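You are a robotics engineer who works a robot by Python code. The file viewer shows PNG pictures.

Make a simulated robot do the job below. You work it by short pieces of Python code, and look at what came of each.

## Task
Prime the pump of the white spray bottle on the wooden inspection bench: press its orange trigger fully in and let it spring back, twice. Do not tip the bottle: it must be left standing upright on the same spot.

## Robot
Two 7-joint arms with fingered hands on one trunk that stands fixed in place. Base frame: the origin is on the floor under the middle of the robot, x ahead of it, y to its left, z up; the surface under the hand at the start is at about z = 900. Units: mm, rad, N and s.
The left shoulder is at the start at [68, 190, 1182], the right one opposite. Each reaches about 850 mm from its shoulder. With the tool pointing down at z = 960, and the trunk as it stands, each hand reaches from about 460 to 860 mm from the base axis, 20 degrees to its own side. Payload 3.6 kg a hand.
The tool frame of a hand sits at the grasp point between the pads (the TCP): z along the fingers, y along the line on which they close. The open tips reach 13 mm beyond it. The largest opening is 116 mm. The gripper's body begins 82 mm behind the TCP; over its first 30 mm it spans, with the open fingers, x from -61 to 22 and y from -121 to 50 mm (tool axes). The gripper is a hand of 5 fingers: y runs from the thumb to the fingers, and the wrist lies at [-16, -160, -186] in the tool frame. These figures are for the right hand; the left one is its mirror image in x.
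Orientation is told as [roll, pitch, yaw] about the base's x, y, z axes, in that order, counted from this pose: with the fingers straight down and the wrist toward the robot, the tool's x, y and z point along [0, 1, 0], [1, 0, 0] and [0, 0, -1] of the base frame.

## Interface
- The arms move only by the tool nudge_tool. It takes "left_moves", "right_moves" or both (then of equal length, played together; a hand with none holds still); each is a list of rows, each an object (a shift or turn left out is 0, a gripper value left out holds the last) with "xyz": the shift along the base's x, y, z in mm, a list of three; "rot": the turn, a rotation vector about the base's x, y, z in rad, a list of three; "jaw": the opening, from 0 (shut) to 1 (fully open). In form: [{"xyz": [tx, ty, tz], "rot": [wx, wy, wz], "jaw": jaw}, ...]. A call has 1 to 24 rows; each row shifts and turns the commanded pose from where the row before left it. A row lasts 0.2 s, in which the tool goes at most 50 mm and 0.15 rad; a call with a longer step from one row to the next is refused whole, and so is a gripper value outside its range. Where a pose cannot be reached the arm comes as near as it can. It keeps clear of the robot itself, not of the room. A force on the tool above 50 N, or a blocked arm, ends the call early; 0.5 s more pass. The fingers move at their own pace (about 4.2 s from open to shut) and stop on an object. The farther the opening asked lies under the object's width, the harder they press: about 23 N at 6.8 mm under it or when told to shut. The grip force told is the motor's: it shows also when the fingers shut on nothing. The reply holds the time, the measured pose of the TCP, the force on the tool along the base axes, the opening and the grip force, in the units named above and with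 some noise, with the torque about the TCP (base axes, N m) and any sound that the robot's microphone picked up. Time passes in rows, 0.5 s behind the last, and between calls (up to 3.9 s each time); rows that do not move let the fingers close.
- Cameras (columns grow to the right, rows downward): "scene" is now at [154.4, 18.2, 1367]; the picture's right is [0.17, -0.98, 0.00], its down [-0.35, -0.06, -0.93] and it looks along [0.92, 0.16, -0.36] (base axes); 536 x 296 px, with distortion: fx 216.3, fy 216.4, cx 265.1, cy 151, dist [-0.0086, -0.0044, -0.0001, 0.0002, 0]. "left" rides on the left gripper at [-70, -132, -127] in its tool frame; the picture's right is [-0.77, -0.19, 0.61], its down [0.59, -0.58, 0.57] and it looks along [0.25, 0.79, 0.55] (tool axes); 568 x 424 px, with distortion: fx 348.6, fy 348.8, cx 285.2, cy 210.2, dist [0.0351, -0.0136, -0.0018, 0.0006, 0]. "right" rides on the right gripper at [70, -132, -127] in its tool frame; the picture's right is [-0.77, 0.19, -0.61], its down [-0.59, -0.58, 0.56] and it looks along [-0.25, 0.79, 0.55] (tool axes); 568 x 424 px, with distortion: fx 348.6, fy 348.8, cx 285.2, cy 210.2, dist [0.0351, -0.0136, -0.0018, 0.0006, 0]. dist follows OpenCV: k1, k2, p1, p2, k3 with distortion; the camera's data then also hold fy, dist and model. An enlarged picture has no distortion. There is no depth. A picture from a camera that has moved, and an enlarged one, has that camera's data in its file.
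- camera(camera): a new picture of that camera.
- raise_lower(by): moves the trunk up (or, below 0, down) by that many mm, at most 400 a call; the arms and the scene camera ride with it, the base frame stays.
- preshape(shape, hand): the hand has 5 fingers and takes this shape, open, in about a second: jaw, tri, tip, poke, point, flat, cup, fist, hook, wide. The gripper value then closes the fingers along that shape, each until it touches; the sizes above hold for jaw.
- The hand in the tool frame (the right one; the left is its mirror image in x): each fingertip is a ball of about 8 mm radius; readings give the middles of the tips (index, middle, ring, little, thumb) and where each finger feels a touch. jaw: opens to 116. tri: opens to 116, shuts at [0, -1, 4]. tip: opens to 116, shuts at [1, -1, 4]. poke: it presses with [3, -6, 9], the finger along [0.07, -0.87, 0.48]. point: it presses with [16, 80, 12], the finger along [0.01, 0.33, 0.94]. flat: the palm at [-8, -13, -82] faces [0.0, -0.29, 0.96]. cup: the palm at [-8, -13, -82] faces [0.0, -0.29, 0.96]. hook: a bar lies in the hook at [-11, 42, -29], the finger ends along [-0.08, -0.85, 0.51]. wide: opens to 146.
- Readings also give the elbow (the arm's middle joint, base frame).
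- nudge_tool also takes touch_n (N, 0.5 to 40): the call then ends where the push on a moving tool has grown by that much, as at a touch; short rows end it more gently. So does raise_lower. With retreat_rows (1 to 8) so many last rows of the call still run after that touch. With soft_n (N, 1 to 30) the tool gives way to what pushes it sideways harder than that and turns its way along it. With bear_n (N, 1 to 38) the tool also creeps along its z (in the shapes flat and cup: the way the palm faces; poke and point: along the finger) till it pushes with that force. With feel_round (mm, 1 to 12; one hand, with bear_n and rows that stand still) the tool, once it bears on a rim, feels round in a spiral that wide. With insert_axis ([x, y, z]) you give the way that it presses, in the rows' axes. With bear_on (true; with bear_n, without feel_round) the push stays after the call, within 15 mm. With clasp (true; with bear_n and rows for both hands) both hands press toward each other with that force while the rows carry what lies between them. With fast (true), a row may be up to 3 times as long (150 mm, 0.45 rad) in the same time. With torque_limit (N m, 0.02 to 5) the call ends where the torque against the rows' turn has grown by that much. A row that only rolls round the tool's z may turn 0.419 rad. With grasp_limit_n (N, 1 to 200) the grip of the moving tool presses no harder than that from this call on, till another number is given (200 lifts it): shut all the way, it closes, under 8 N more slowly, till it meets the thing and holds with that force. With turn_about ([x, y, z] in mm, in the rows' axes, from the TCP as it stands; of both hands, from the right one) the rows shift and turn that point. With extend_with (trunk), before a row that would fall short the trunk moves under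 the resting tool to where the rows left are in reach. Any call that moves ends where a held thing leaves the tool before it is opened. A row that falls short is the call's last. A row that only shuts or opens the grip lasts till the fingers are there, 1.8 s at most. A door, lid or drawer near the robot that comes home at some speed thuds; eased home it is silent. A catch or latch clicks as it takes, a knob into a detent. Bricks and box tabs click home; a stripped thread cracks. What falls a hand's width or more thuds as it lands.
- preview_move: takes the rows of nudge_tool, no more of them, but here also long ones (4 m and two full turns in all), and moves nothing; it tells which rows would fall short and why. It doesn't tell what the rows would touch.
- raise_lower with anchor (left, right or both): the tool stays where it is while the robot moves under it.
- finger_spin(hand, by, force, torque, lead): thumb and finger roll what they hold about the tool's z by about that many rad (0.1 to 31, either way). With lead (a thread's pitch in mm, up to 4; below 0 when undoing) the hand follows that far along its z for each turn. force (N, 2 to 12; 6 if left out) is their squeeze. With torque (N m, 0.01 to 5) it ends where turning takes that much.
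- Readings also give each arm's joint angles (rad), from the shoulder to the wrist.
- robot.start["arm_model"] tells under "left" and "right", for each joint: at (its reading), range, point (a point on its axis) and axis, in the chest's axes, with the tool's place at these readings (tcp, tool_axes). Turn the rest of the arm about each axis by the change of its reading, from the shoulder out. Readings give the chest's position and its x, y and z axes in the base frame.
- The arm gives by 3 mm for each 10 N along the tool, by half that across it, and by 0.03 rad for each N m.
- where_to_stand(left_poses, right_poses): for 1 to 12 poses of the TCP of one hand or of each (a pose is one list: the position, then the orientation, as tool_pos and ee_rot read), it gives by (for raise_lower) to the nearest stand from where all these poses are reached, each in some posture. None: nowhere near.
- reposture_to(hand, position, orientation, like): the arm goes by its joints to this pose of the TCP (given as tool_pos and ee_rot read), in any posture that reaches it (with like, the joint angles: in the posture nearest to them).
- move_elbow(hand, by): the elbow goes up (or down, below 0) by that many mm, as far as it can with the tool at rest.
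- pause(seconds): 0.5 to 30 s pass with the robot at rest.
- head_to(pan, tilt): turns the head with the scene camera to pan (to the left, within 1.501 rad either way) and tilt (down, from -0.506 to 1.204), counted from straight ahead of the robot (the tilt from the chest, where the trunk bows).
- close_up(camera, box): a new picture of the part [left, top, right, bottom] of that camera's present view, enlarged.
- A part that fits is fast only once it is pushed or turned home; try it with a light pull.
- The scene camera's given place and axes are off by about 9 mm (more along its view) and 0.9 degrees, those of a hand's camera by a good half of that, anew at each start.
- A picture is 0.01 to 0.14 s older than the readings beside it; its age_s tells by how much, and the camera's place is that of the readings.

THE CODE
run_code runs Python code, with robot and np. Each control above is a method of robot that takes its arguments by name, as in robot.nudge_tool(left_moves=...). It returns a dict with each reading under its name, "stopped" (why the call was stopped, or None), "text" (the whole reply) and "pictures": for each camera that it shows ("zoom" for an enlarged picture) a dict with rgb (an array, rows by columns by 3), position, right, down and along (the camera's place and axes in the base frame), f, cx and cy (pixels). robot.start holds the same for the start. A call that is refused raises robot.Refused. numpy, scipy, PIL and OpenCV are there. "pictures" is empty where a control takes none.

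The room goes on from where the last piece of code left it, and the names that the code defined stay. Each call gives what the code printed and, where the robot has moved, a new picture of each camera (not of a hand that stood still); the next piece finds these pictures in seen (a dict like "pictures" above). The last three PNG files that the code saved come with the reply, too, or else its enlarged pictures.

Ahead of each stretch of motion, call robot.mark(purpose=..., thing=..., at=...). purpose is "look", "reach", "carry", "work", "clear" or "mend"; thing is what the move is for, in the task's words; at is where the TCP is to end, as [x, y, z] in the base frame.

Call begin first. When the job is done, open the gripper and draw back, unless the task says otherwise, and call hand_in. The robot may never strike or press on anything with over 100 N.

Request:
begin()

```text
The code runs in /workdir/runs/start0.
t: 0.0
left_tool_pos: [490.8, 234.6, 1170.0]
left_ee_rot: [0.0, 0.0, 0.001]
left_wrist_force: [-0.2, -0.2, -0.3]
left_ft_torque: [-0.02, -0.03, 0.03]
left_grip_width: 115.8
left_grip_force: 0.1
left_shape: jaw
left_fingertips: [[-8.9, 65.6, 5.4], [10.1, 66.0, 4.7], [27.7, 66.1, 0.4], [43.6, 66.0, -20.2], [-0.7, -67.5, 3.9]]
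left_joint angles: [1.035, 1.347, -0.169, 2.215, 1.239, -1.707, 0.922]
left_elbow: [221.1, 462.6, 1193.0]
right_tool_pos: [556.1, -222.9, 1102.4]
right_ee_rot: [0.001, 0.001, -0.001]
right_wrist_force: [0.7, -0.8, 0.4]
right_ft_torque: [0.0, 0.03, 0.02]
right_grip_width: 115.8
right_grip_force: 0.0
right_shape: jaw
right_fingertips: [[9.3, 66.1, 5.2], [-9.9, 65.3, 5.1], [-28.4, 66.0, -0.6], [-44.0, 66.3, -20.2], [0.2, -67.8, 4.7]]
right_joint angles: [1.054, 1.312, -0.485, 2.112, -2.094, 1.463, -2.199]
right_elbow: [236.8, -454.2, 1181.2]
trunk travel left (down, up): [-369.0, 393.0]
chest position: [29.9, -0.1, 1176.7]
chest axes: [[0.9949, 0.0, -0.1007], [0.0, 1.0, 0.0], [0.1007, 0.0, 0.9949]]
head pan, tilt: [0.175, 0.363]
at 0 s; pictures: scene, right, left
```

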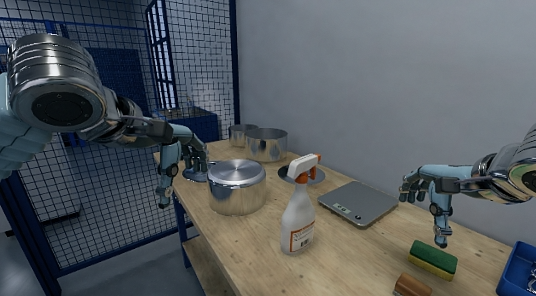

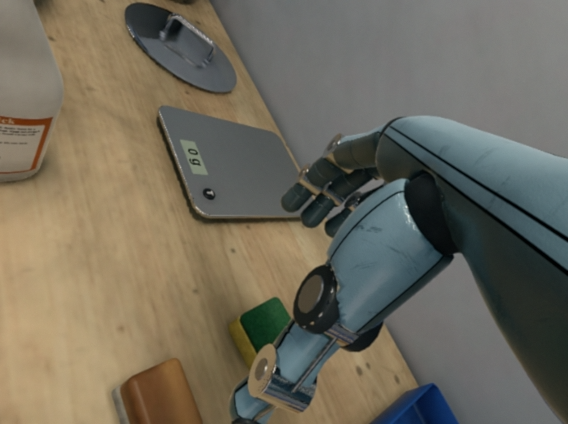

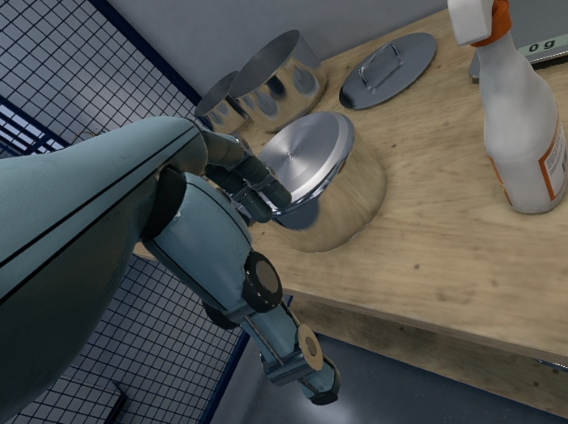

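```python
from PIL import Image
import json
print(robot.start.keys())
for k,v in robot.start['pictures'].items():
    print(k,{a:b for a,b in v.items() if a!='rgb'})
print(json.dumps(robot.start['arm_model'],default=lambda o:o.tolist()))
z1=robot.close_up(camera='scene',box=[250,140,350,265])
p=z1['pictures']['zoom'];print({a:b for a,b in p.items() if a!='rgb'},p['rgb'].shape)
z2=robot.close_up(camera='scene',box=[275,145,335,200])
z3=robot.close_up(camera='left',box=[420,0,568,220])
```

```text
dict_keys(['stopped', 'text', 't', 'left_tool_pos', 'left_ee_rot', 'left_wrist_force', 'left_ft_torque', 'left_grip_width', 'left_grip_force', 'left_shape', 'left_fingertips', 'left_joint angles', 'left_elbow', 'right_tool_pos', 'right_ee_rot', 'right_wrist_force', 'right_ft_torque', 'right_grip_width', 'right_grip_force', 'right_shape', 'right_fingertips', 'right_joint angles', 'right_elbow', 'trunk travel left (down, up)', 'chest position', 'chest axes', 'head pan, tilt', 'pictures', 'arm_model'])
scene {'position': array([ 154.4,   18.2, 1367. ]), 'right': array([ 0.1737, -0.9848,  0.    ]), 'down': array([-0.3507, -0.0618, -0.9345]), 'along': array([ 0.9203,  0.1623, -0.3561]), 'f': 216.3, 'cx': 265.1, 'cy': 151.0, 'fy': 216.4, 'dist': array([-0.0086, -0.0044, -0.0001,  0.0002,  0.    ]), 'model': 'radial', 'age_s': 0.025}
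right {'position': array([ 423.8, -152.2, 1227.9]), 'right': array([ 0.1876, -0.7685,  0.6117]), 'down': array([-0.5772, -0.5902, -0.5645]), 'along': array([ 0.7948, -0.2472, -0.5543]), 'f': 348.6, 'cx': 285.2, 'cy': 210.2, 'fy': 348.8, 'dist': array([ 0.0351, -0.0136, -0.0018,  0.0006,  0.    ]), 'model': 'radial', 'age_s': 0.053}
left {'position': array([ 359.2,  166.2, 1296.6]), 'right': array([-0.1858, -0.769 , -0.6116]), 'down': array([-0.5774,  0.5891, -0.5653]), 'along': array([ 0.795 ,  0.2482, -0.5536]), 'f': 348.6, 'cx': 285.2, 'cy': 210.2, 'fy': 348.8, 'dist': array([ 0.0351, -0.0136, -0.0018,  0.0006,  0.    ]), 'model': 'radial', 'age_s': 0.04}
{"left": {"at": [1.0355, 1.34809, -0.16982, 2.21482, 1.23953, -1.70658, 0.92188], "range": [[-1.15192, 2.96706], [-0.40143, 2.56563], [-2.56563, 2.56563], [0.03491, 2.51327], [-2.86234, 2.86234], [-2.00713, 2.00713], [-3.00197, 3.00197]], "point": [[19.6, 124.6, 0.1], [36.9, 189.7, 9.5], [77.1, 274.2, 10.7], [189.2, 462.4, 34.4], [232.8, 405.3, 99.0], [280.7, 250.7, 209.3], [325.1, 250.8, 176.8]], "axis": [[0.0001, -0.9553, -0.2955], [0.5099, -0.2542, 0.8218], [-0.4294, -0.903, -0.0129], [0.6486, -0.2984, -0.7002], [-0.2448, 0.7893, -0.5631], [-0.4706, -0.6045, -0.6428], [-0.8068, -0.0002, 0.5909]], "slides": [false, false, false, false, false, false, false], "tcp": [458.8, 234.6, 40.1], "tool_axes": [[-0.0003, 1.0, -0.0001], [0.9949, 0.0003, 0.1008], [0.1008, -0.0001, -0.9949]]}, "right": {"at": [1.05505, 1.31179, -0.48538, 2.11098, -2.09474, 1.46311, -2.19911], "range": [[-1.15192, 2.96706], [-0.40143, 2.56563], [-2.56563, 2.56563], [0.03491, 2.51327], [-2.86234, 2.86234], [-2.00713, 2.00713], [-3.00197, 3.00197]], "point": [[19.6, -124.6, 0.1], [37.1, -189.6, 9.8], [80.3, -272.7, 9.9], [203.8, -454.6, 24.0], [266.8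, -396.5, 68.7], [351.4, -238.9, 148.5], [395.7, -238.9, 116.0]], "axis": [[-0.0001, -0.9553, 0.2955], [-0.4929, -0.2571, -0.8312], [0.4614, -0.8872, 0.0008], [-0.4225, -0.219, 0.8795], [0.4317, 0.8046, 0.4077], [-0.4787, 0.5875, -0.6525], [0.8065, 0.0004, -0.5913]], "slides": [false, false, false, false, false, false, false], "tcp": [529.3, -222.7, -20.8], "tool_axes": [[-0.0005, 1.0, -0.0001], [0.995, 0.0005, 0.1002], [0.1002, -0.0001, -0.995]]}}
{'position': array([ 154.4,   18.2, 1367. ]), 'right': array([ 0.1737, -0.9848,  0.    ]), 'down': array([-0.3507, -0.0618, -0.9345]), 'along': array([ 0.9203,  0.1623, -0.3561]), 'f': 506.2, 'cx': 185.9, 'cy': 25.6, 'age_s': 0.025} (294, 536, 3)
at 0 s; pictures: 002_zoom.png, 003_zoom.png, 004_zoom.png
```

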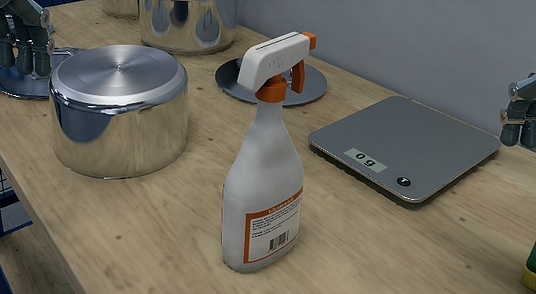

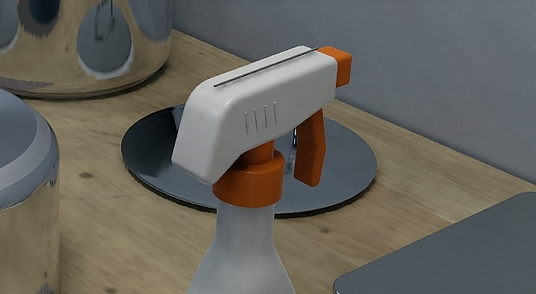

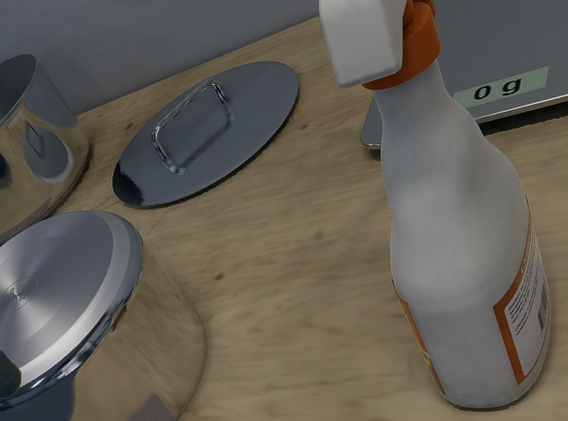

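```python
import cv2
def ray(p,u,v):
    if 'dist' in p and p.get('dist') is not None:
        K=np.array([[p['f'],0,p['cx']],[0,p.get('fy',p['f']),p['cy']],[0,0,1]])
        x,y=cv2.undistortPoints(np.array([[[u,v]]],float),K,np.array(p['dist']))[0,0]
    else:
        x=(u-p['cx'])/p['f'];y=(v-p['cy'])/p['f']
    d=np.array(p['along'])+x*np.array(p['right'])+y*np.array(p['down'])
    return np.array(p['position']),d/np.linalg.norm(d)
def onz(p,u,v,z):
    o,d=ray(p,u,v);return o+d*(z-o[2])/d[2]
def tri(*obs):
    A=np.zeros((3,3));b=np.zeros(3);R=[]
    for p,u,v in obs:
        o,d=ray(p,u,v);M=np.eye(3)-np.outer(d,d);A+=M;b+=M@o;R.append((o,M))
    x=np.linalg.solve(A,b)
    return x,[round(float(np.linalg.norm(M@(x-o))),1) for o,M in R]
def proj(p,X):
    X=np.atleast_2d(X)-p['position']
    z=X@p['along'];x=X@p['right']/z;y=X@p['down']/z
    if p.get('dist') is not None:
        k1,k2,p1,p2,k3=p['dist'];r2=x*x+y*y;s=1+k1*r2+k2*r2*r2
        x,y=x*s+2*p1*x*y+p2*(r2+2*x*x),y*s+p1*(r2+2*y*y)+2*p2*x*y
    return np.c_[x*p['f']+p['cx'],y*p.get('fy',p['f'])+p['cy']]
def zoom(cam,box):
    return robot.close_up(camera=cam,box=box)['pictures']['zoom']
def save(p,name,s=2,grid=True):
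    im=cv2.resize(p['rgb'],None,fx=s,fy=s,interpolation=cv2.INTER_CUBIC)
    if grid:
        H,W=p['rgb'].shape[:2]
        for u in range(0,W,50):
            cv2.line(im,(int(u*s),0),(int(u*s),8),(255,255,0),1);cv2.putText(im,str(u),(int(u*s)+2,20),0,0.4,(255,255,0),1)
        for v in range(0,H,50):
            cv2.line(im,(0,int(v*s)),(8,int(v*s)),(255,255,0),1);cv2.putText(im,str(v),(10,int(v*s)+4),0,0.4,(255,255,0),1)
    Image.fromarray(im).save(name)
S1=z1['pictures']['zoom'];S2=z2['pictures']['zoom'];L1=z3['pictures']['zoom']
L2=zoom('left',[440,0,535,70])
R1=zoom('right',[0,0,200,200])
S3=zoom('scene',[270,205,330,260])
save(S2,'a.png');save(L2,'b.png');save(R1,'c.png')
for p in (S2,L2,R1,S3):print({a:b for a,b in p.items() if a!='rgb'})
```

```text
{'position': array([ 154.4,   18.2, 1367. ]), 'right': array([ 0.1737, -0.9848,  0.    ]), 'down': array([-0.3507, -0.0618, -0.9345]), 'along': array([ 0.9203,  0.1623, -0.3561]), 'f': 1152.7, 'cx': 54.9, 'cy': 31.9, 'age_s': 0.025}
{'position': array([ 359.2,  166.2, 1296.6]), 'right': array([-0.1858, -0.769 , -0.6116]), 'down': array([-0.5774,  0.5891, -0.5653]), 'along': array([ 0.795 ,  0.2482, -0.5536]), 'f': 2128.3, 'cx': -927.7, 'cy': 1258.1, 'age_s': 0.04}
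{'position': array([ 423.8, -152.2, 1227.9]), 'right': array([ 0.1876, -0.7685,  0.6117]), 'down': array([-0.5772, -0.5902, -0.5645]), 'along': array([ 0.7948, -0.2472, -0.5543]), 'f': 744.2, 'cx': 613.2, 'cy': 441.6, 'age_s': 0.053}
{'position': array([ 154.4,   18.2, 1367. ]), 'right': array([ 0.1737, -0.9848,  0.    ]), 'down': array([-0.3507, -0.0618, -0.9345]), 'along': array([ 0.9203,  0.1623, -0.3561]), 'f': 1147.4, 'cx': 82.3, 'cy': -286.4, 'age_s': 0.025}
at 0 s; pictures: a.png, b.png, c.png
```

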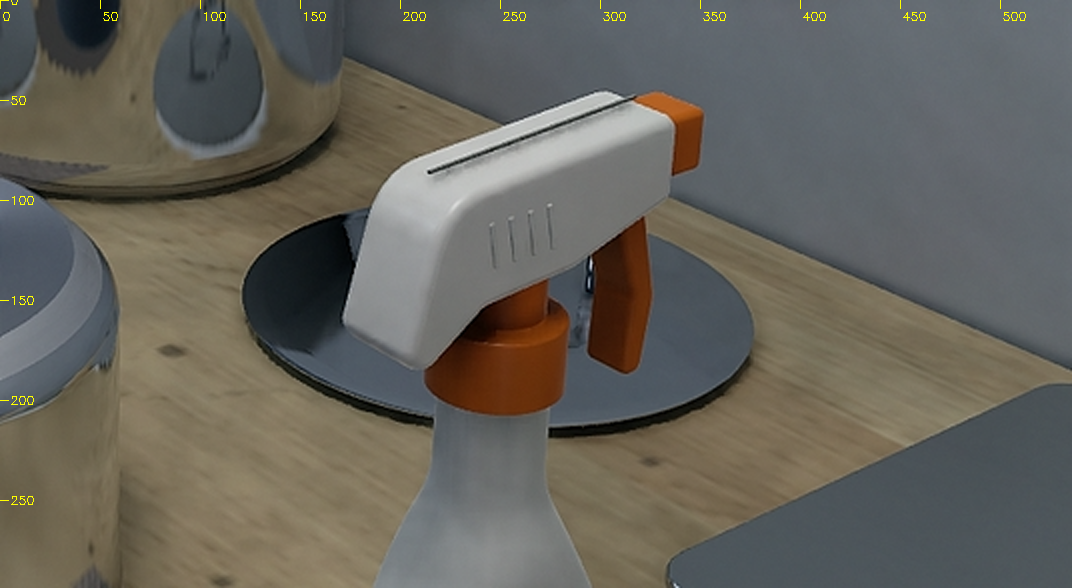

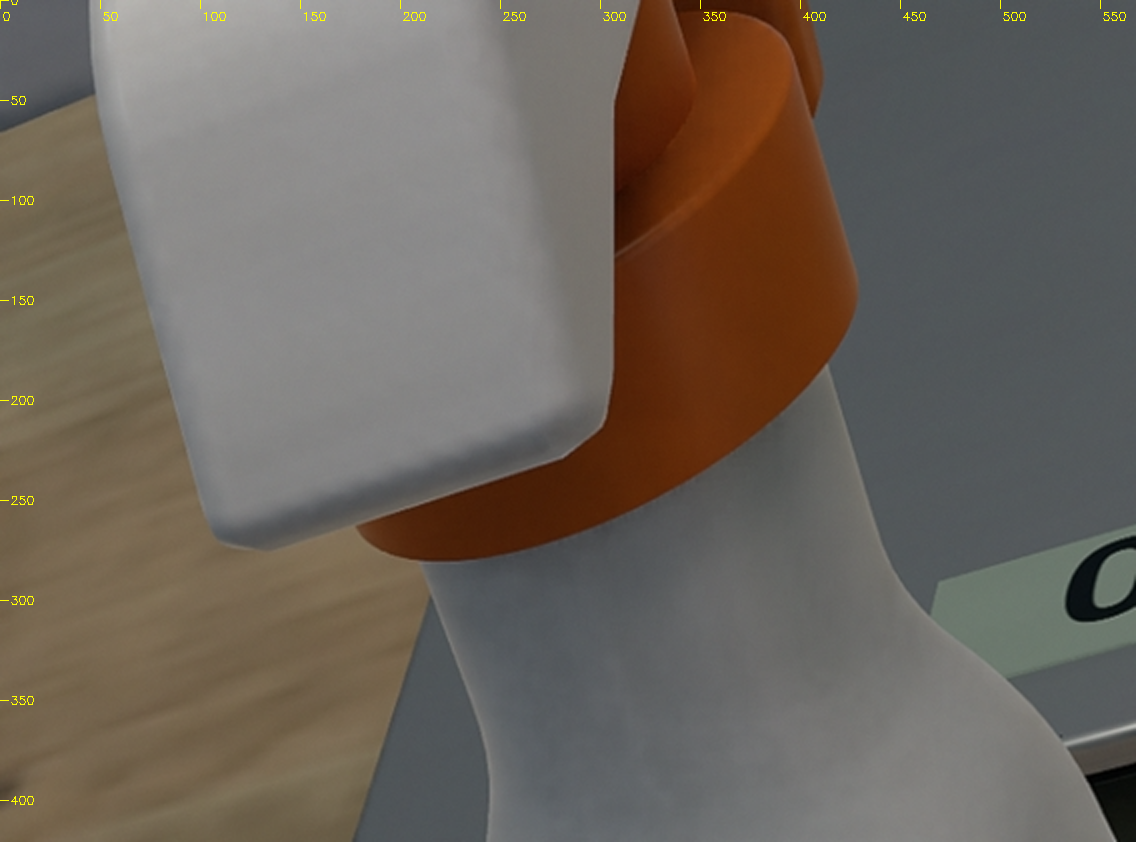

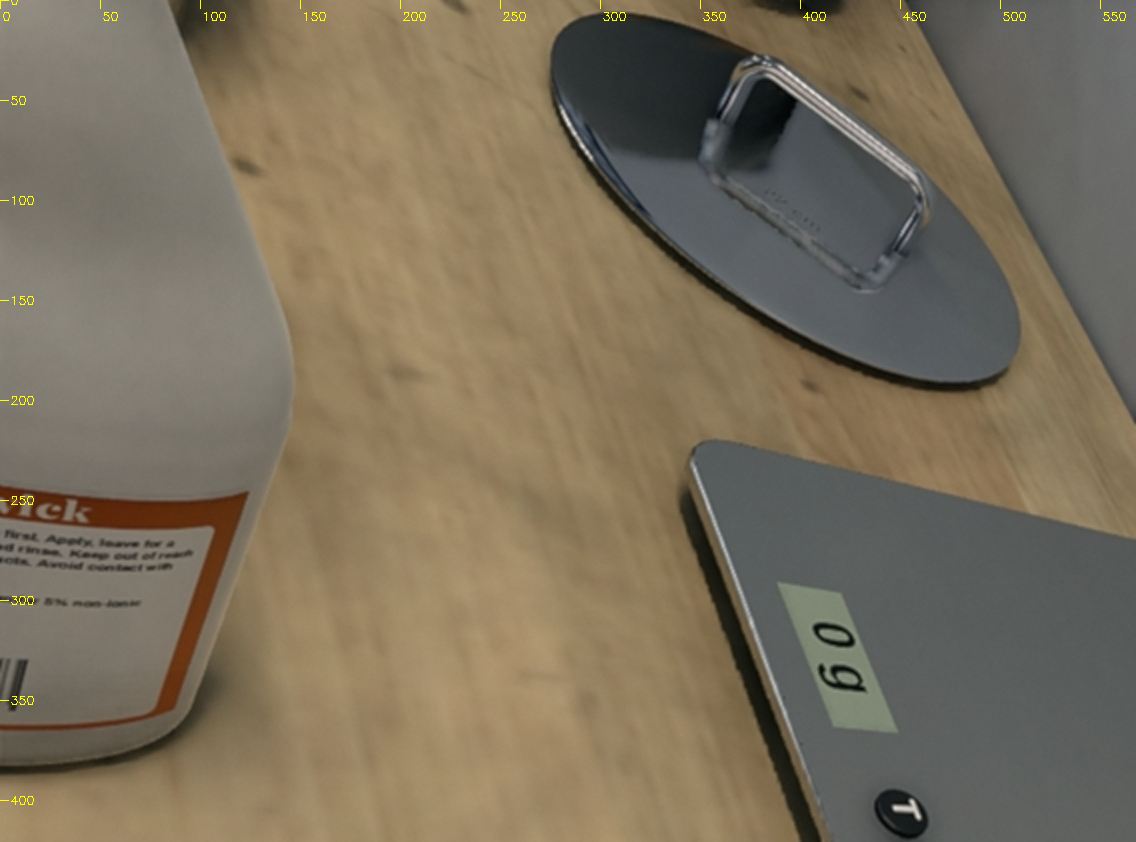

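```python
print(tri((S2,172,161),(L2,108,269)))
print(tri((S2,209,184),(L2,288,224)))
print('collar',tri((S2,247,189),(L2,303,204)))
S4=zoom('scene',[315,180,400,230])
L3=zoom('left',[470,0,568,80])
L4=zoom('left',[470,130,568,220])
R2=zoom('right',[0,100,110,190])
save(S4,'a.png');save(L3,'b.png');save(S3,'c.png')
```

```text
(array([ 647.10520987,   47.82882403, 1118.34041367]), [3.6, 3.6])
(array([ 636.34475651,   29.61816531, 1113.14953428]), [3.3, 3.3])
collar (array([ 666.69618298,   11.87262819, 1095.2907038 ]), [2.7, 2.7])
at 0 s; pictures: a.png, b.png, c.png
```

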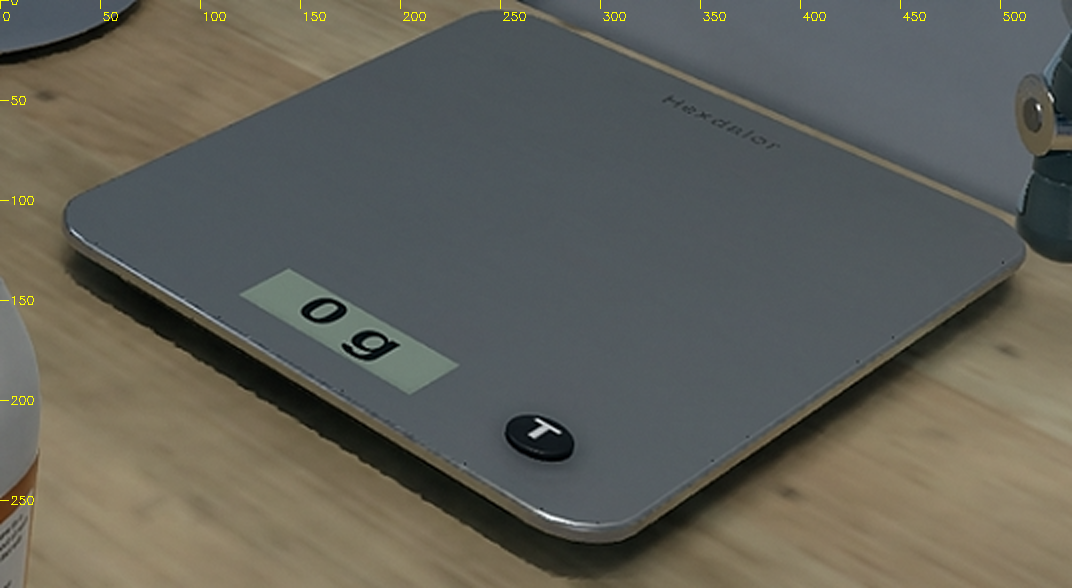

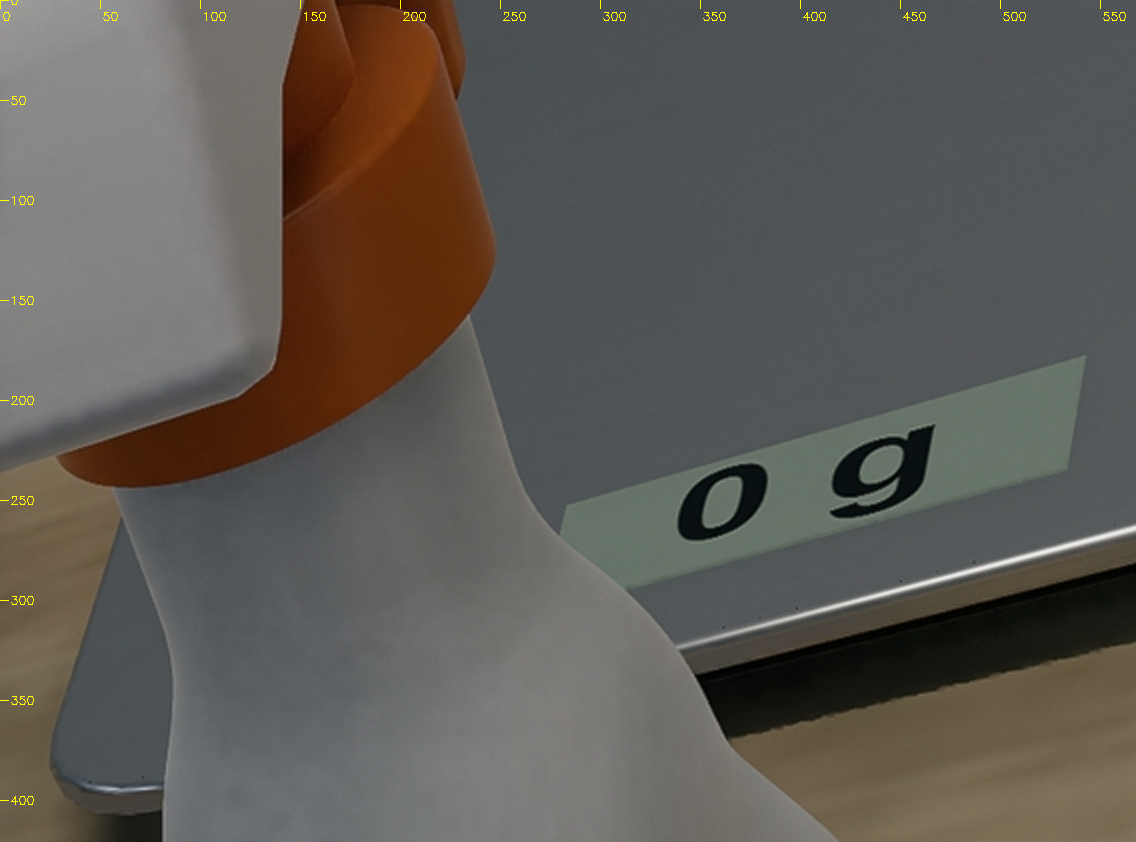

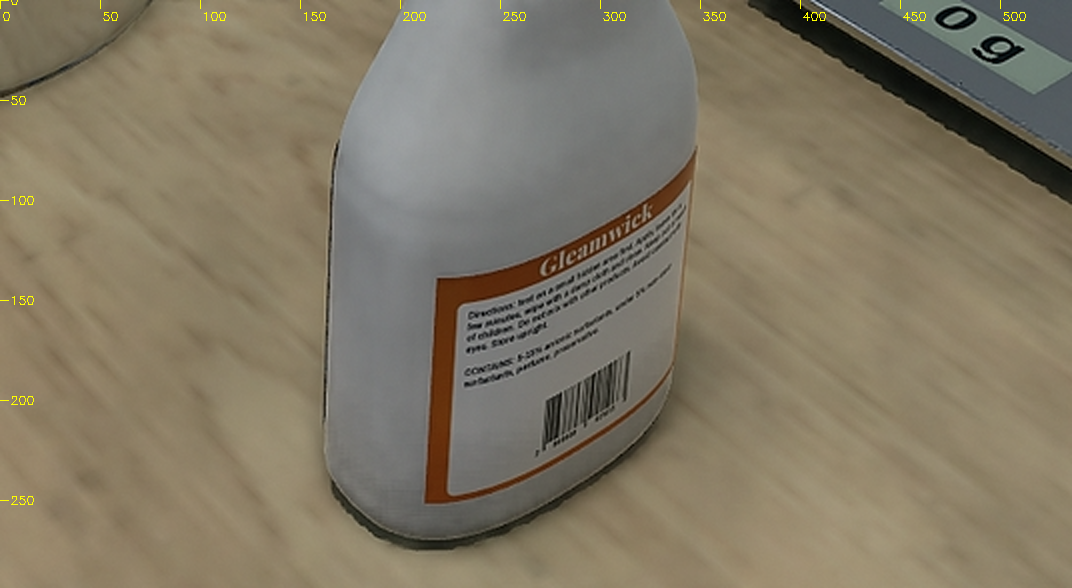

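```python
save(L4,'a.png');save(R2,'b.png')
L5=zoom('left',[470,95,568,175]);save(L5,'c.png')
print(tri((S4,144.5,134),(L3,283,252.5),(R1,420,296)))
print(tri((S4,229.5,182.5),(L3,543,177.5),(R1,449,366)))
print(tri((S4,205,197),(L3,533.5,234),(R1,416.5,363)))
```

```text
(array([ 865.44296043, -119.73265098,  913.70446271]), [8.3, 4.2, 4.4])
(array([ 825.91566938, -163.74801666,  910.94987886]), [7.8, 4.0, 4.2])
(array([ 807.85236907, -146.40434555,  911.67791122]), [7.8, 4.3, 4.0])
at 0 s; pictures: a.png, b.png, c.png
```

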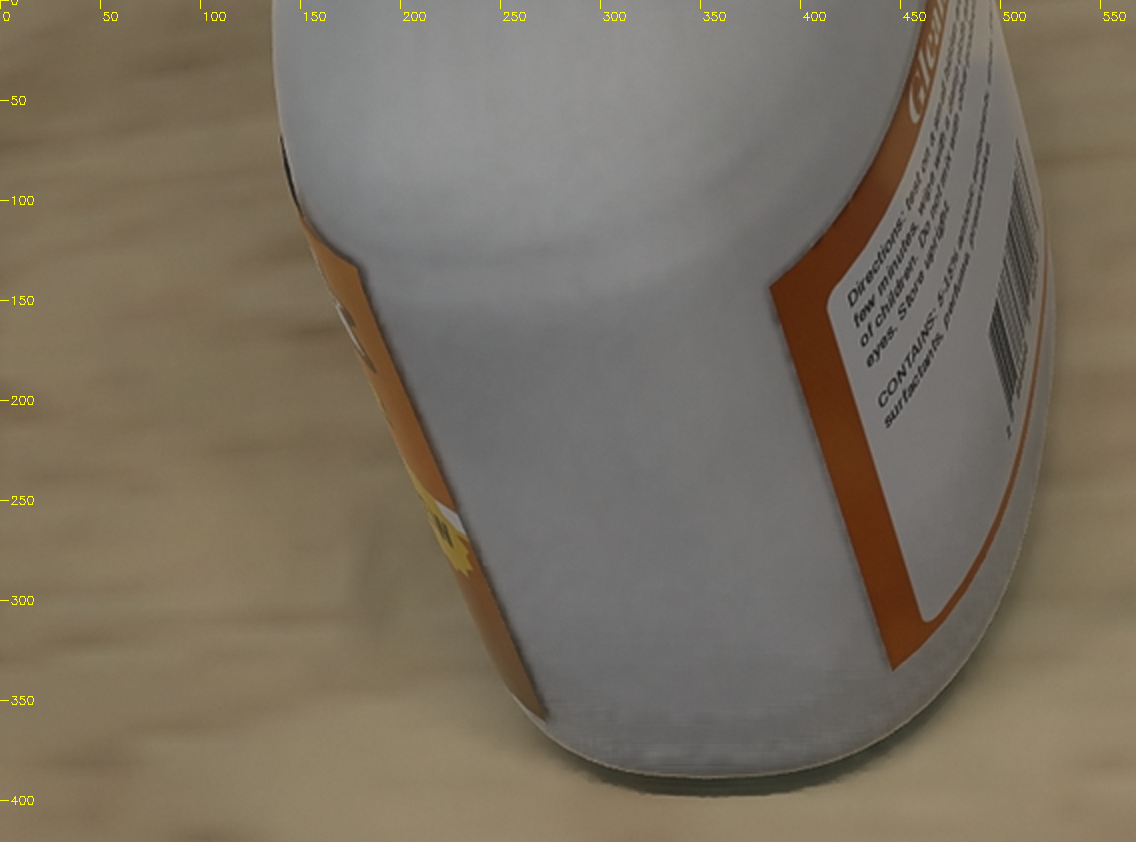

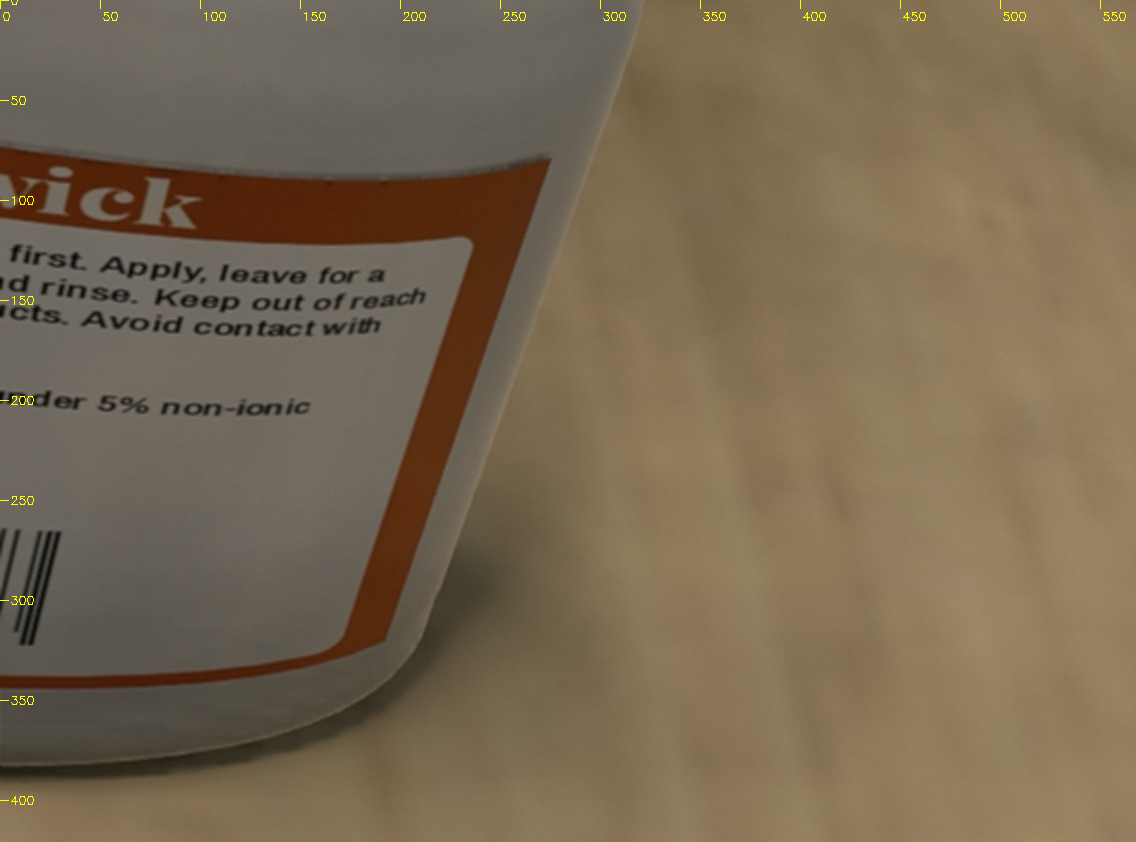

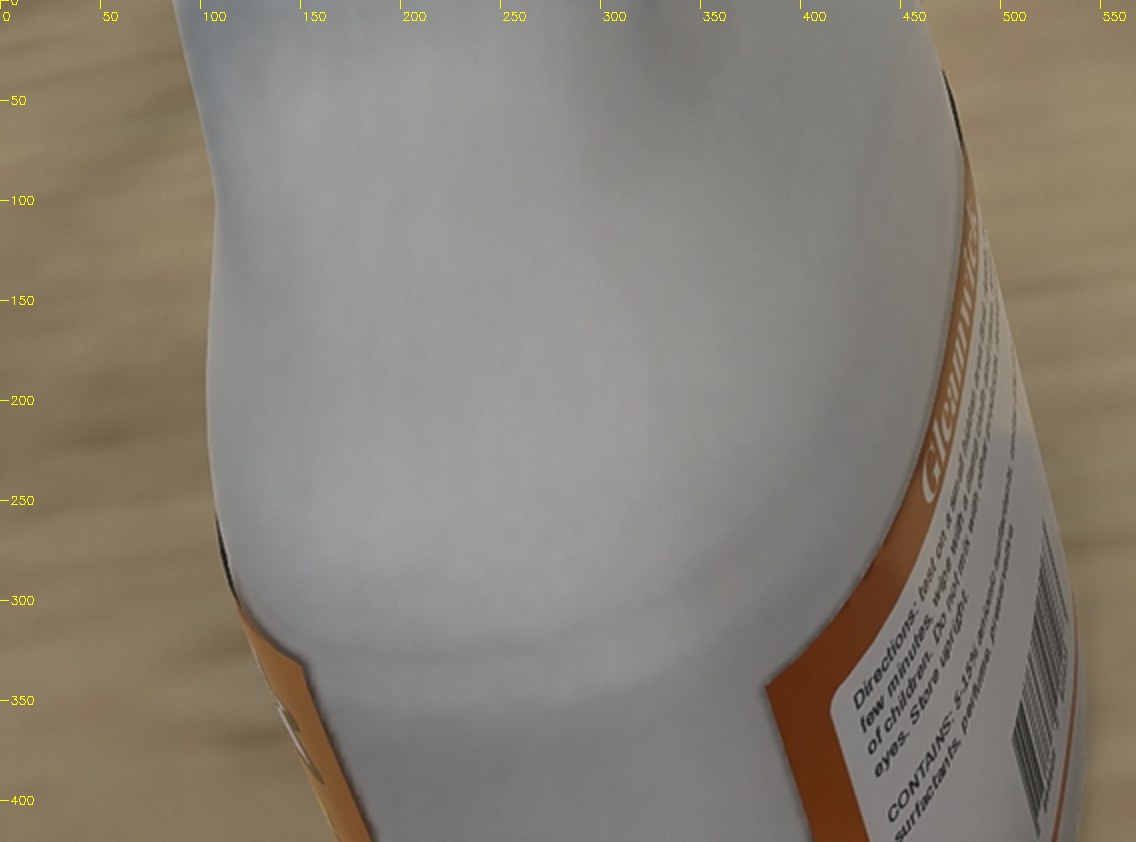

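```python
from scipy.spatial.transform import Rotation as Rot
R0=np.array([[0,1,0],[1,0,0],[0,0,-1.]]).T
def toolR(rpy): return Rot.from_euler('xyz',rpy).as_matrix()@R0
def tips(r,h):
    return np.array(r[h+'_tool_pos'])+np.array(r[h+'_fingertips'])@toolR(r[h+'_ee_rot']).T
st=robot.start
def overlay(p,pts,name,rad=8,s=2):
    q=dict(p);im=cv2.resize(p['rgb'],None,fx=s,fy=s,interpolation=cv2.INTER_CUBIC)
    im=np.clip(255*(im/255.)**0.7,0,255).astype(np.uint8)
    for X in pts:
        u,v=proj(p,X)[0];d=(X-p['position'])@p['along']
        cv2.circle(im,(int((u+.5)*s),int((v+.5)*s)),int(rad*p['f']/d*s),(255,0,0),1)
        cv2.circle(im,(int((u+.5)*s),int((v+.5)*s)),1,(255,0,0),-1)
    H,W=p['rgb'].shape[:2]
    for u in range(0,W,50):
        cv2.line(im,(int(u*s),0),(int(u*s),8),(255,255,0),1);cv2.putText(im,str(u),(int(u*s)+2,20),0,0.4,(255,255,0),1)
    for v in range(0,H,50):
        cv2.line(im,(0,int(v*s)),(8,int(v*s)),(255,255,0),1);cv2.putText(im,str(v),(10,int(v*s)+4),0,0.4,(255,255,0),1)
    Image.fromarray(im).save(name)
S5=zoom('scene',[385,165,475,255]);S6=zoom('scene',[140,135,230,215])
overlay(S5,tips(st,'right'),'a.png');overlay(S6,tips(st,'left'),'b.png')
L6=zoom('left',[200,120,380,424]);overlay(L6,tips(st,'left'),'c.png')
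print(proj(S5,tips(st,'right')),proj(S6,tips(st,'left')),proj(L6,tips(st,'left')))
```

```text
[[172.27351357 100.03330282]
 [202.59514835 103.19548612]
 [233.31664812  98.20183239]
 [265.77544225  75.37939662]
 [295.2946654  239.12395111]] [[338.33061791 117.14453126]
 [309.02324712 113.51332669]
 [281.24129997 104.89621158]
 [252.28583632  71.7777862 ]
 [191.97555236 237.40261246]] [[273.88719314 116.92986791]
 [244.46022075 137.72733993]
 [213.40891248 152.8976798 ]
 [161.92812411 149.34176569]
 [332.53680029 391.40921842]]
at 0 s; pictures: a.png, b.png, c.png
```

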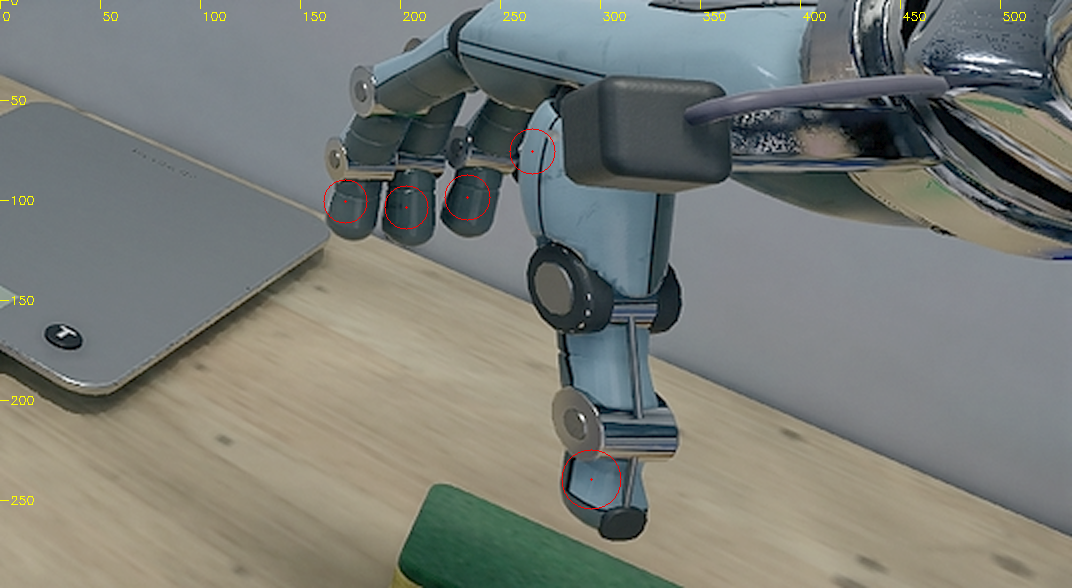

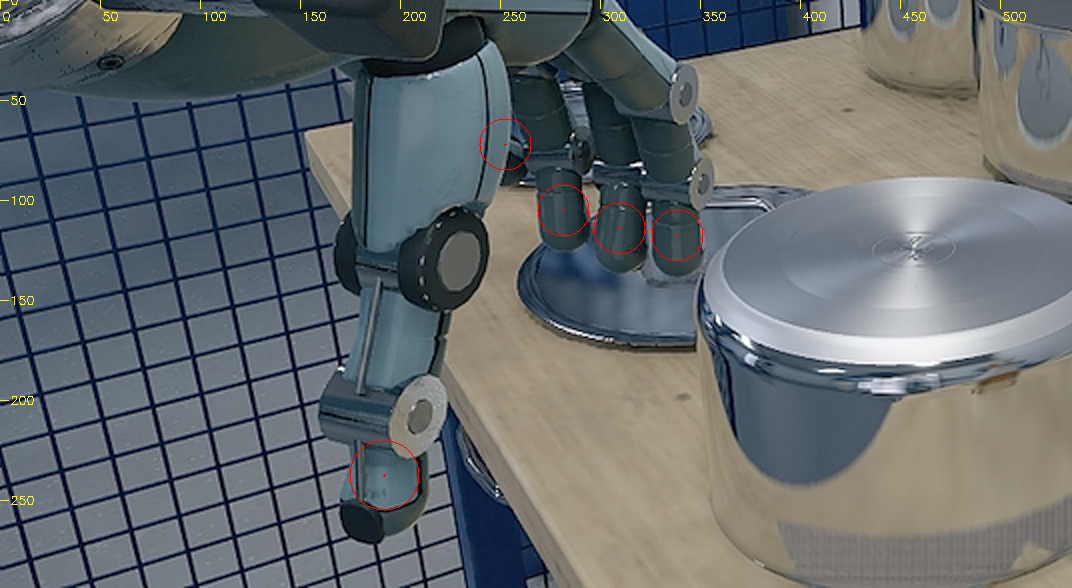

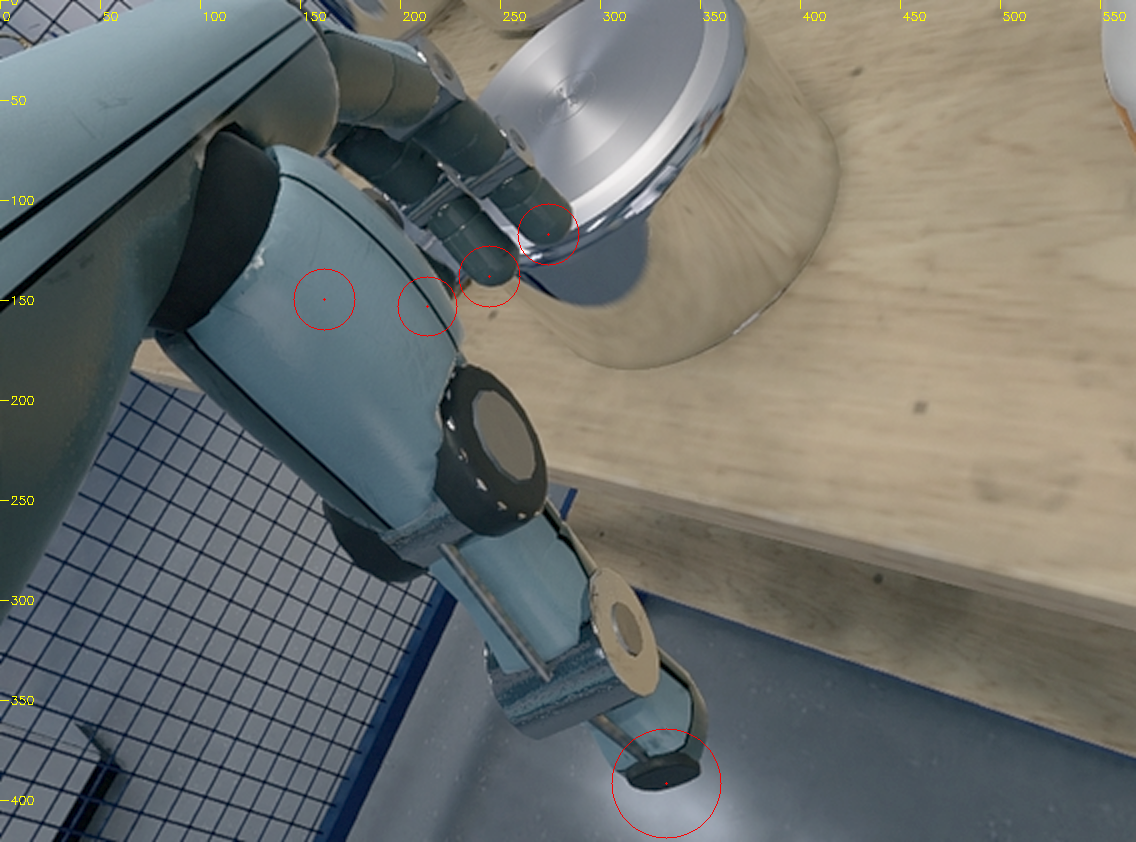

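```python
R3=zoom('right',[260,140,400,250]);overlay(R3,tips(st,'right'),'a.png')
L7=zoom('left',[180,140,320,250]);overlay(L7,tips(st,'left'),'b.png')
S7=zoom('scene',[130,100,536,296]);save(S7,'c.png')
```

```text
at 0 s; pictures: a.png, b.png, c.png
```

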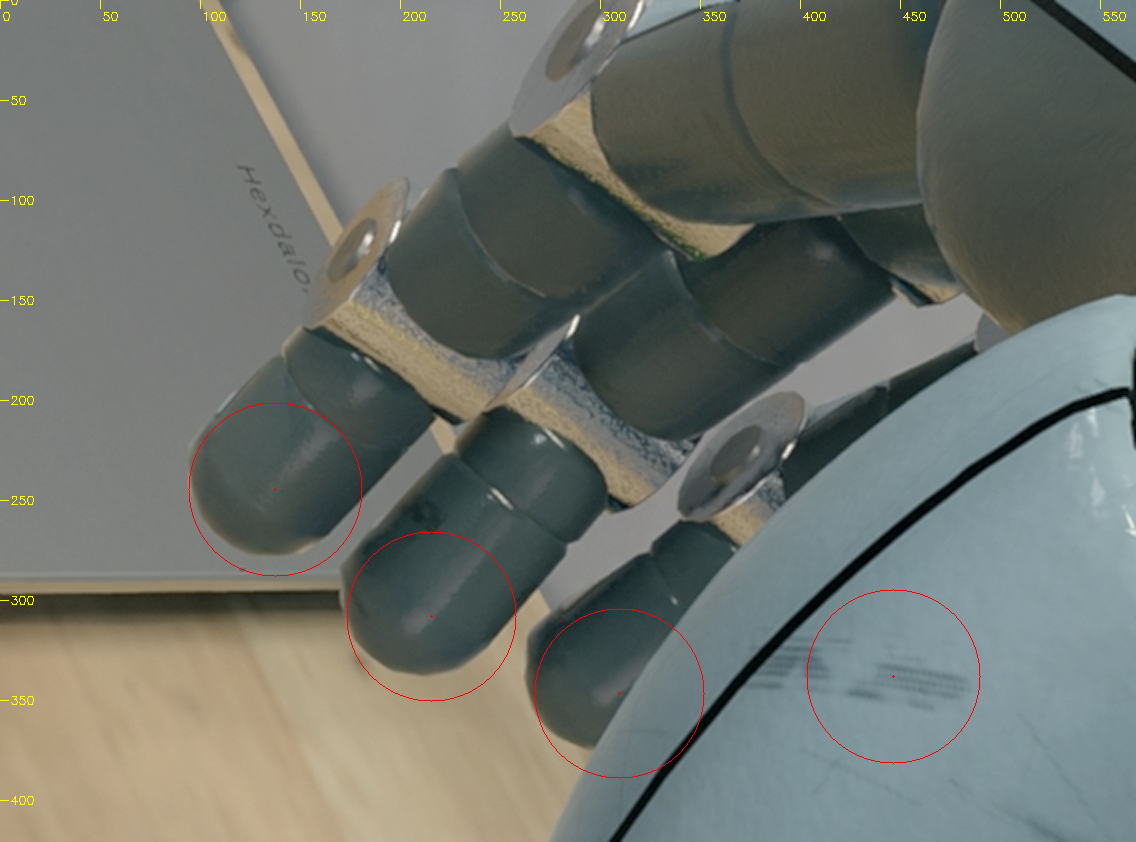

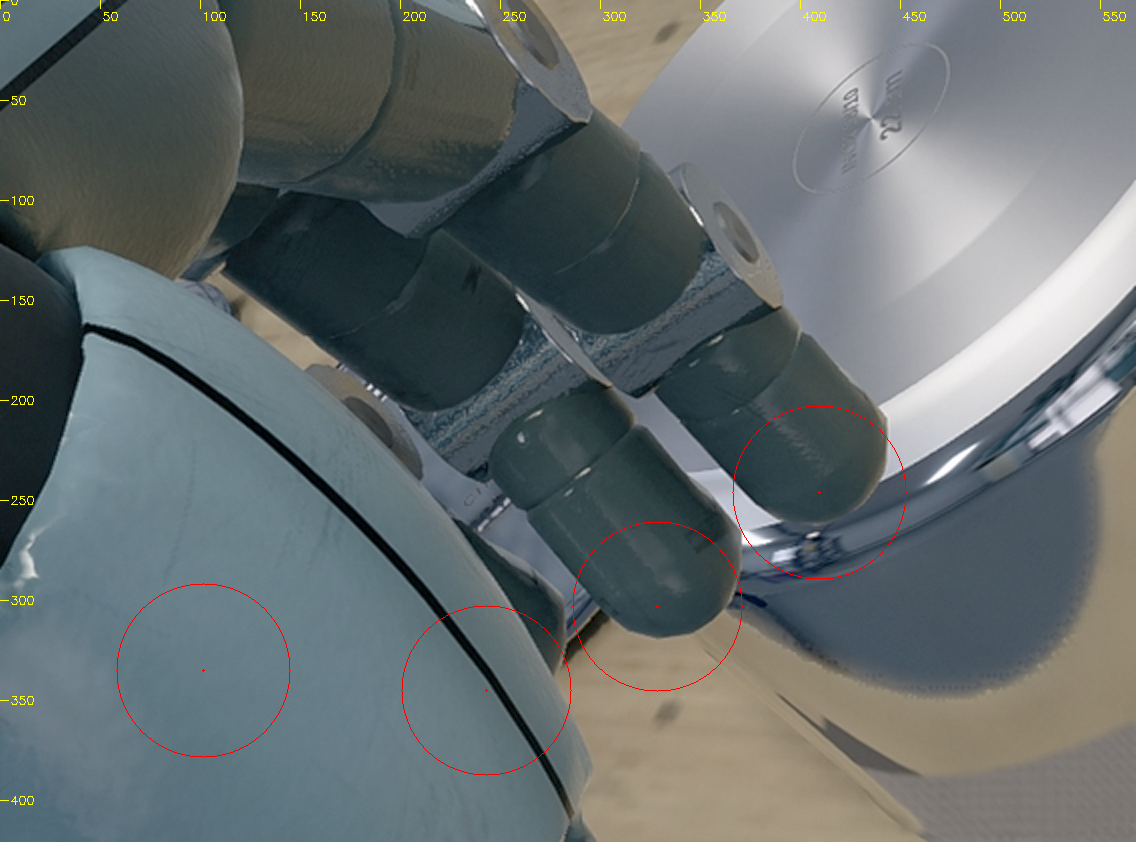

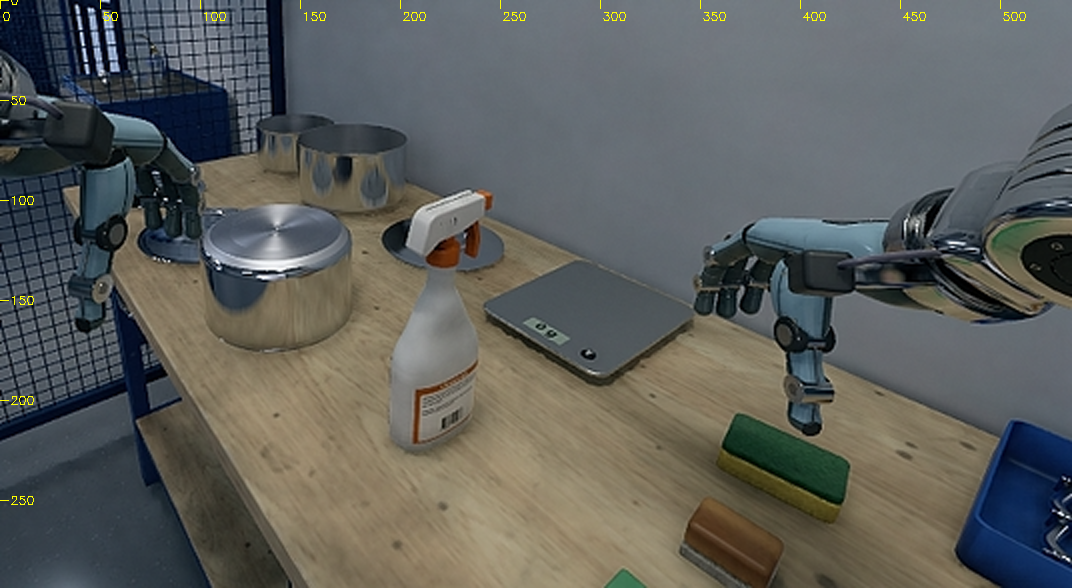

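```python
from scipy.optimize import least_squares
def corr(p,c):
    A=np.c_[p['right'],p['down'],p['along']]
    A2=A@Rot.from_rotvec(c[3:]).as_matrix()
    q=dict(p);q['position']=p['position']+A@c[:3];q['right'],q['down'],q['along']=A2.T
    return q
TR=tips(st,'right');TL=tips(st,'left')
# (cam idx, pic,u,v,X,sigma mm)
known=[(0,S5,176,108,TR[0]),(0,S5,204,111,TR[1]),(0,S5,234,107,TR[2]),(0,S6,338.5,126,TL[0]),(0,S6,309.5,124,TL[1]),(0,S6,281,113,TL[2]),
(1,L7,403,220,TL[0]),(1,L7,330,277,TL[1]),(2,R3,137,235,TR[0]),(2,R3,212,295,TR[1]),(2,R3,305,333,TR[2])]
feats=[[(0,S4,144.5,134),(1,L3,283,252.5),(2,R1,420,296)],
[(0,S4,229.5,182.5),(1,L3,543,177.5),(2,R1,449,366)],
[(0,S4,205,197),(1,L3,533.5,234),(2,R1,416.5,363)],
[(0,S4,119.5,147),(2,R1,388.5,291)],
[(0,S3,218.5,139.5),(1,L4,384.5,143.5)],
[(0,S3,212.5,251),(1,L4,446,335)],
[(0,S3,315,175),(2,R2,30.5,266),(1,L4,508,69)],
[(0,S3,348,74),(2,R2,276,79)],
[(0,S2,247,189),(1,L2,303,204)],
[(0,S6,457,123),(1,L7,435.5,59.5)],
]
def build(known,feats,extra=None):
    X0=[tri(*[(p,u,v) for _,p,u,v in f])[0] for f in feats]
    def res(x):
        C=x[:18].reshape(3,6);X=x[18:].reshape(-1,3);r=[]
        r+=list(C[0]/[4.5,4.5,7,.009,.009,.009])
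        for i in (1,2): r+=list(C[i]/[2.7,2.7,4,.0055,.0055,.0055])
        for c,p,u,v,P in known:
            q=corr(p,C[c]);d=(P-q['position'])@q['along']
            r+=list((proj(q,P)[0]-[u,v])*d/p['f']/1.0)
        for f,P in zip(feats,X):
            for c,p,u,v in f:
                q=corr(p,C[c]);d=(P-q['position'])@q['along']
                r+=list((proj(q,P)[0]-[u,v])*d/p['f']/0.6)
        r+=list((X[:4,2]-X[:4,2].mean())/0.3)
        r+=list((X[4,:2]-X[5,:2])/0.7)
        r+=[(X[4,2]-X[7,2])/0.7]
        return np.array(r)
    s=least_squares(res,np.r_[np.zeros(18),np.ravel(X0)],x_scale='jac')
    return s.x[:18].reshape(3,6),s.x[18:].reshape(-1,3),s
C,X,s=build(known,feats)
np.set_printoptions(precision=3,suppress=True,linewidth=150)
print(C,X,s.cost,sep='\n')
cov=np.linalg.inv(s.jac.T@s.jac);print(np.sqrt(np.diag(cov))[18:].reshape(-1,3))
s2=corr(S2,C[0]);l2=corr(L2,C[1])
a=tri((s2,172,161),(l2,108,269));b=tri((s2,209,184),(l2,288,224));print(a,b)
d=X[7]-X[4];print('label dir',np.degrees(np.arctan2(d[1],d[0])),np.linalg.norm(d))
for z in (1150,1155,1160,1165,1170):
    A=onz(s2,214,86,z);B=onz(s2,318,48,z);d=B-A;n=np.array([-d[1],d[0],0]);n/=np.linalg.norm(n)
    print(z,A,B,np.degrees(np.arctan2(d[1],d[0])),(X[8]-A)@n)
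```

```text
[[-2.704 -0.648  1.249  0.01   0.004 -0.001]
 [-0.361  3.414 -9.751 -0.002  0.003 -0.003]
 [ 0.299  1.646  2.925 -0.003  0.001 -0.004]]
[[ 859.924 -121.382  918.546]
 [ 817.274 -163.999  918.509]
 [ 800.226 -147.137  918.531]
 [ 842.701 -104.522  918.516]
 [ 608.128   31.757  982.291]
 [ 608.134   31.854  912.773]
 [ 643.645  -17.508  936.47 ]
 [ 670.77   -31.897  982.189]
 [ 651.718   13.967 1106.175]
 [ 854.543  249.361 1027.612]]
15.238314287576543
[[6.23  1.423 4.257]
 [5.831 1.709 4.253]
 [5.629 1.556 4.24 ]
 [6.089 1.3   4.254]
 [3.379 0.597 3.   ]
 [3.423 0.63  3.617]
 [3.685 0.687 3.401]
 [3.834 0.745 3.005]
 [3.883 0.743 2.281]
 [9.171 2.811 4.826]]
(array([ 633.767,   48.752, 1127.799]), [0.0, 0.0]) (array([ 622.353,   31.172, 1123.266]), [0.2, 0.2])
label dir -45.459546430130466 89.3081035907794
1150 [ 673.001   32.381 1150.   ] [ 733.886  -19.091 1150.   ] -40.210704928146214 -27.802443321195817
1155 [ 661.081   32.121 1155.   ] [ 720.565  -18.166 1155.   ] -40.21070492814615 -19.908906553862952
1160 [ 649.161   31.862 1160.   ] [ 707.243  -17.24  1160.   ] -40.210704928146136 -12.015369786530169
1165 [ 637.242   31.602 1165.   ] [ 693.922  -16.315 1165.   ] -40.21070492814618 -4.121833019197366
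1170 [ 625.322   31.342 1170.   ] [ 680.601  -15.389 1170.   ] -40.210704928146164 3.771703748135416
at 0 s; pictures: none, as the robot has not moved
```

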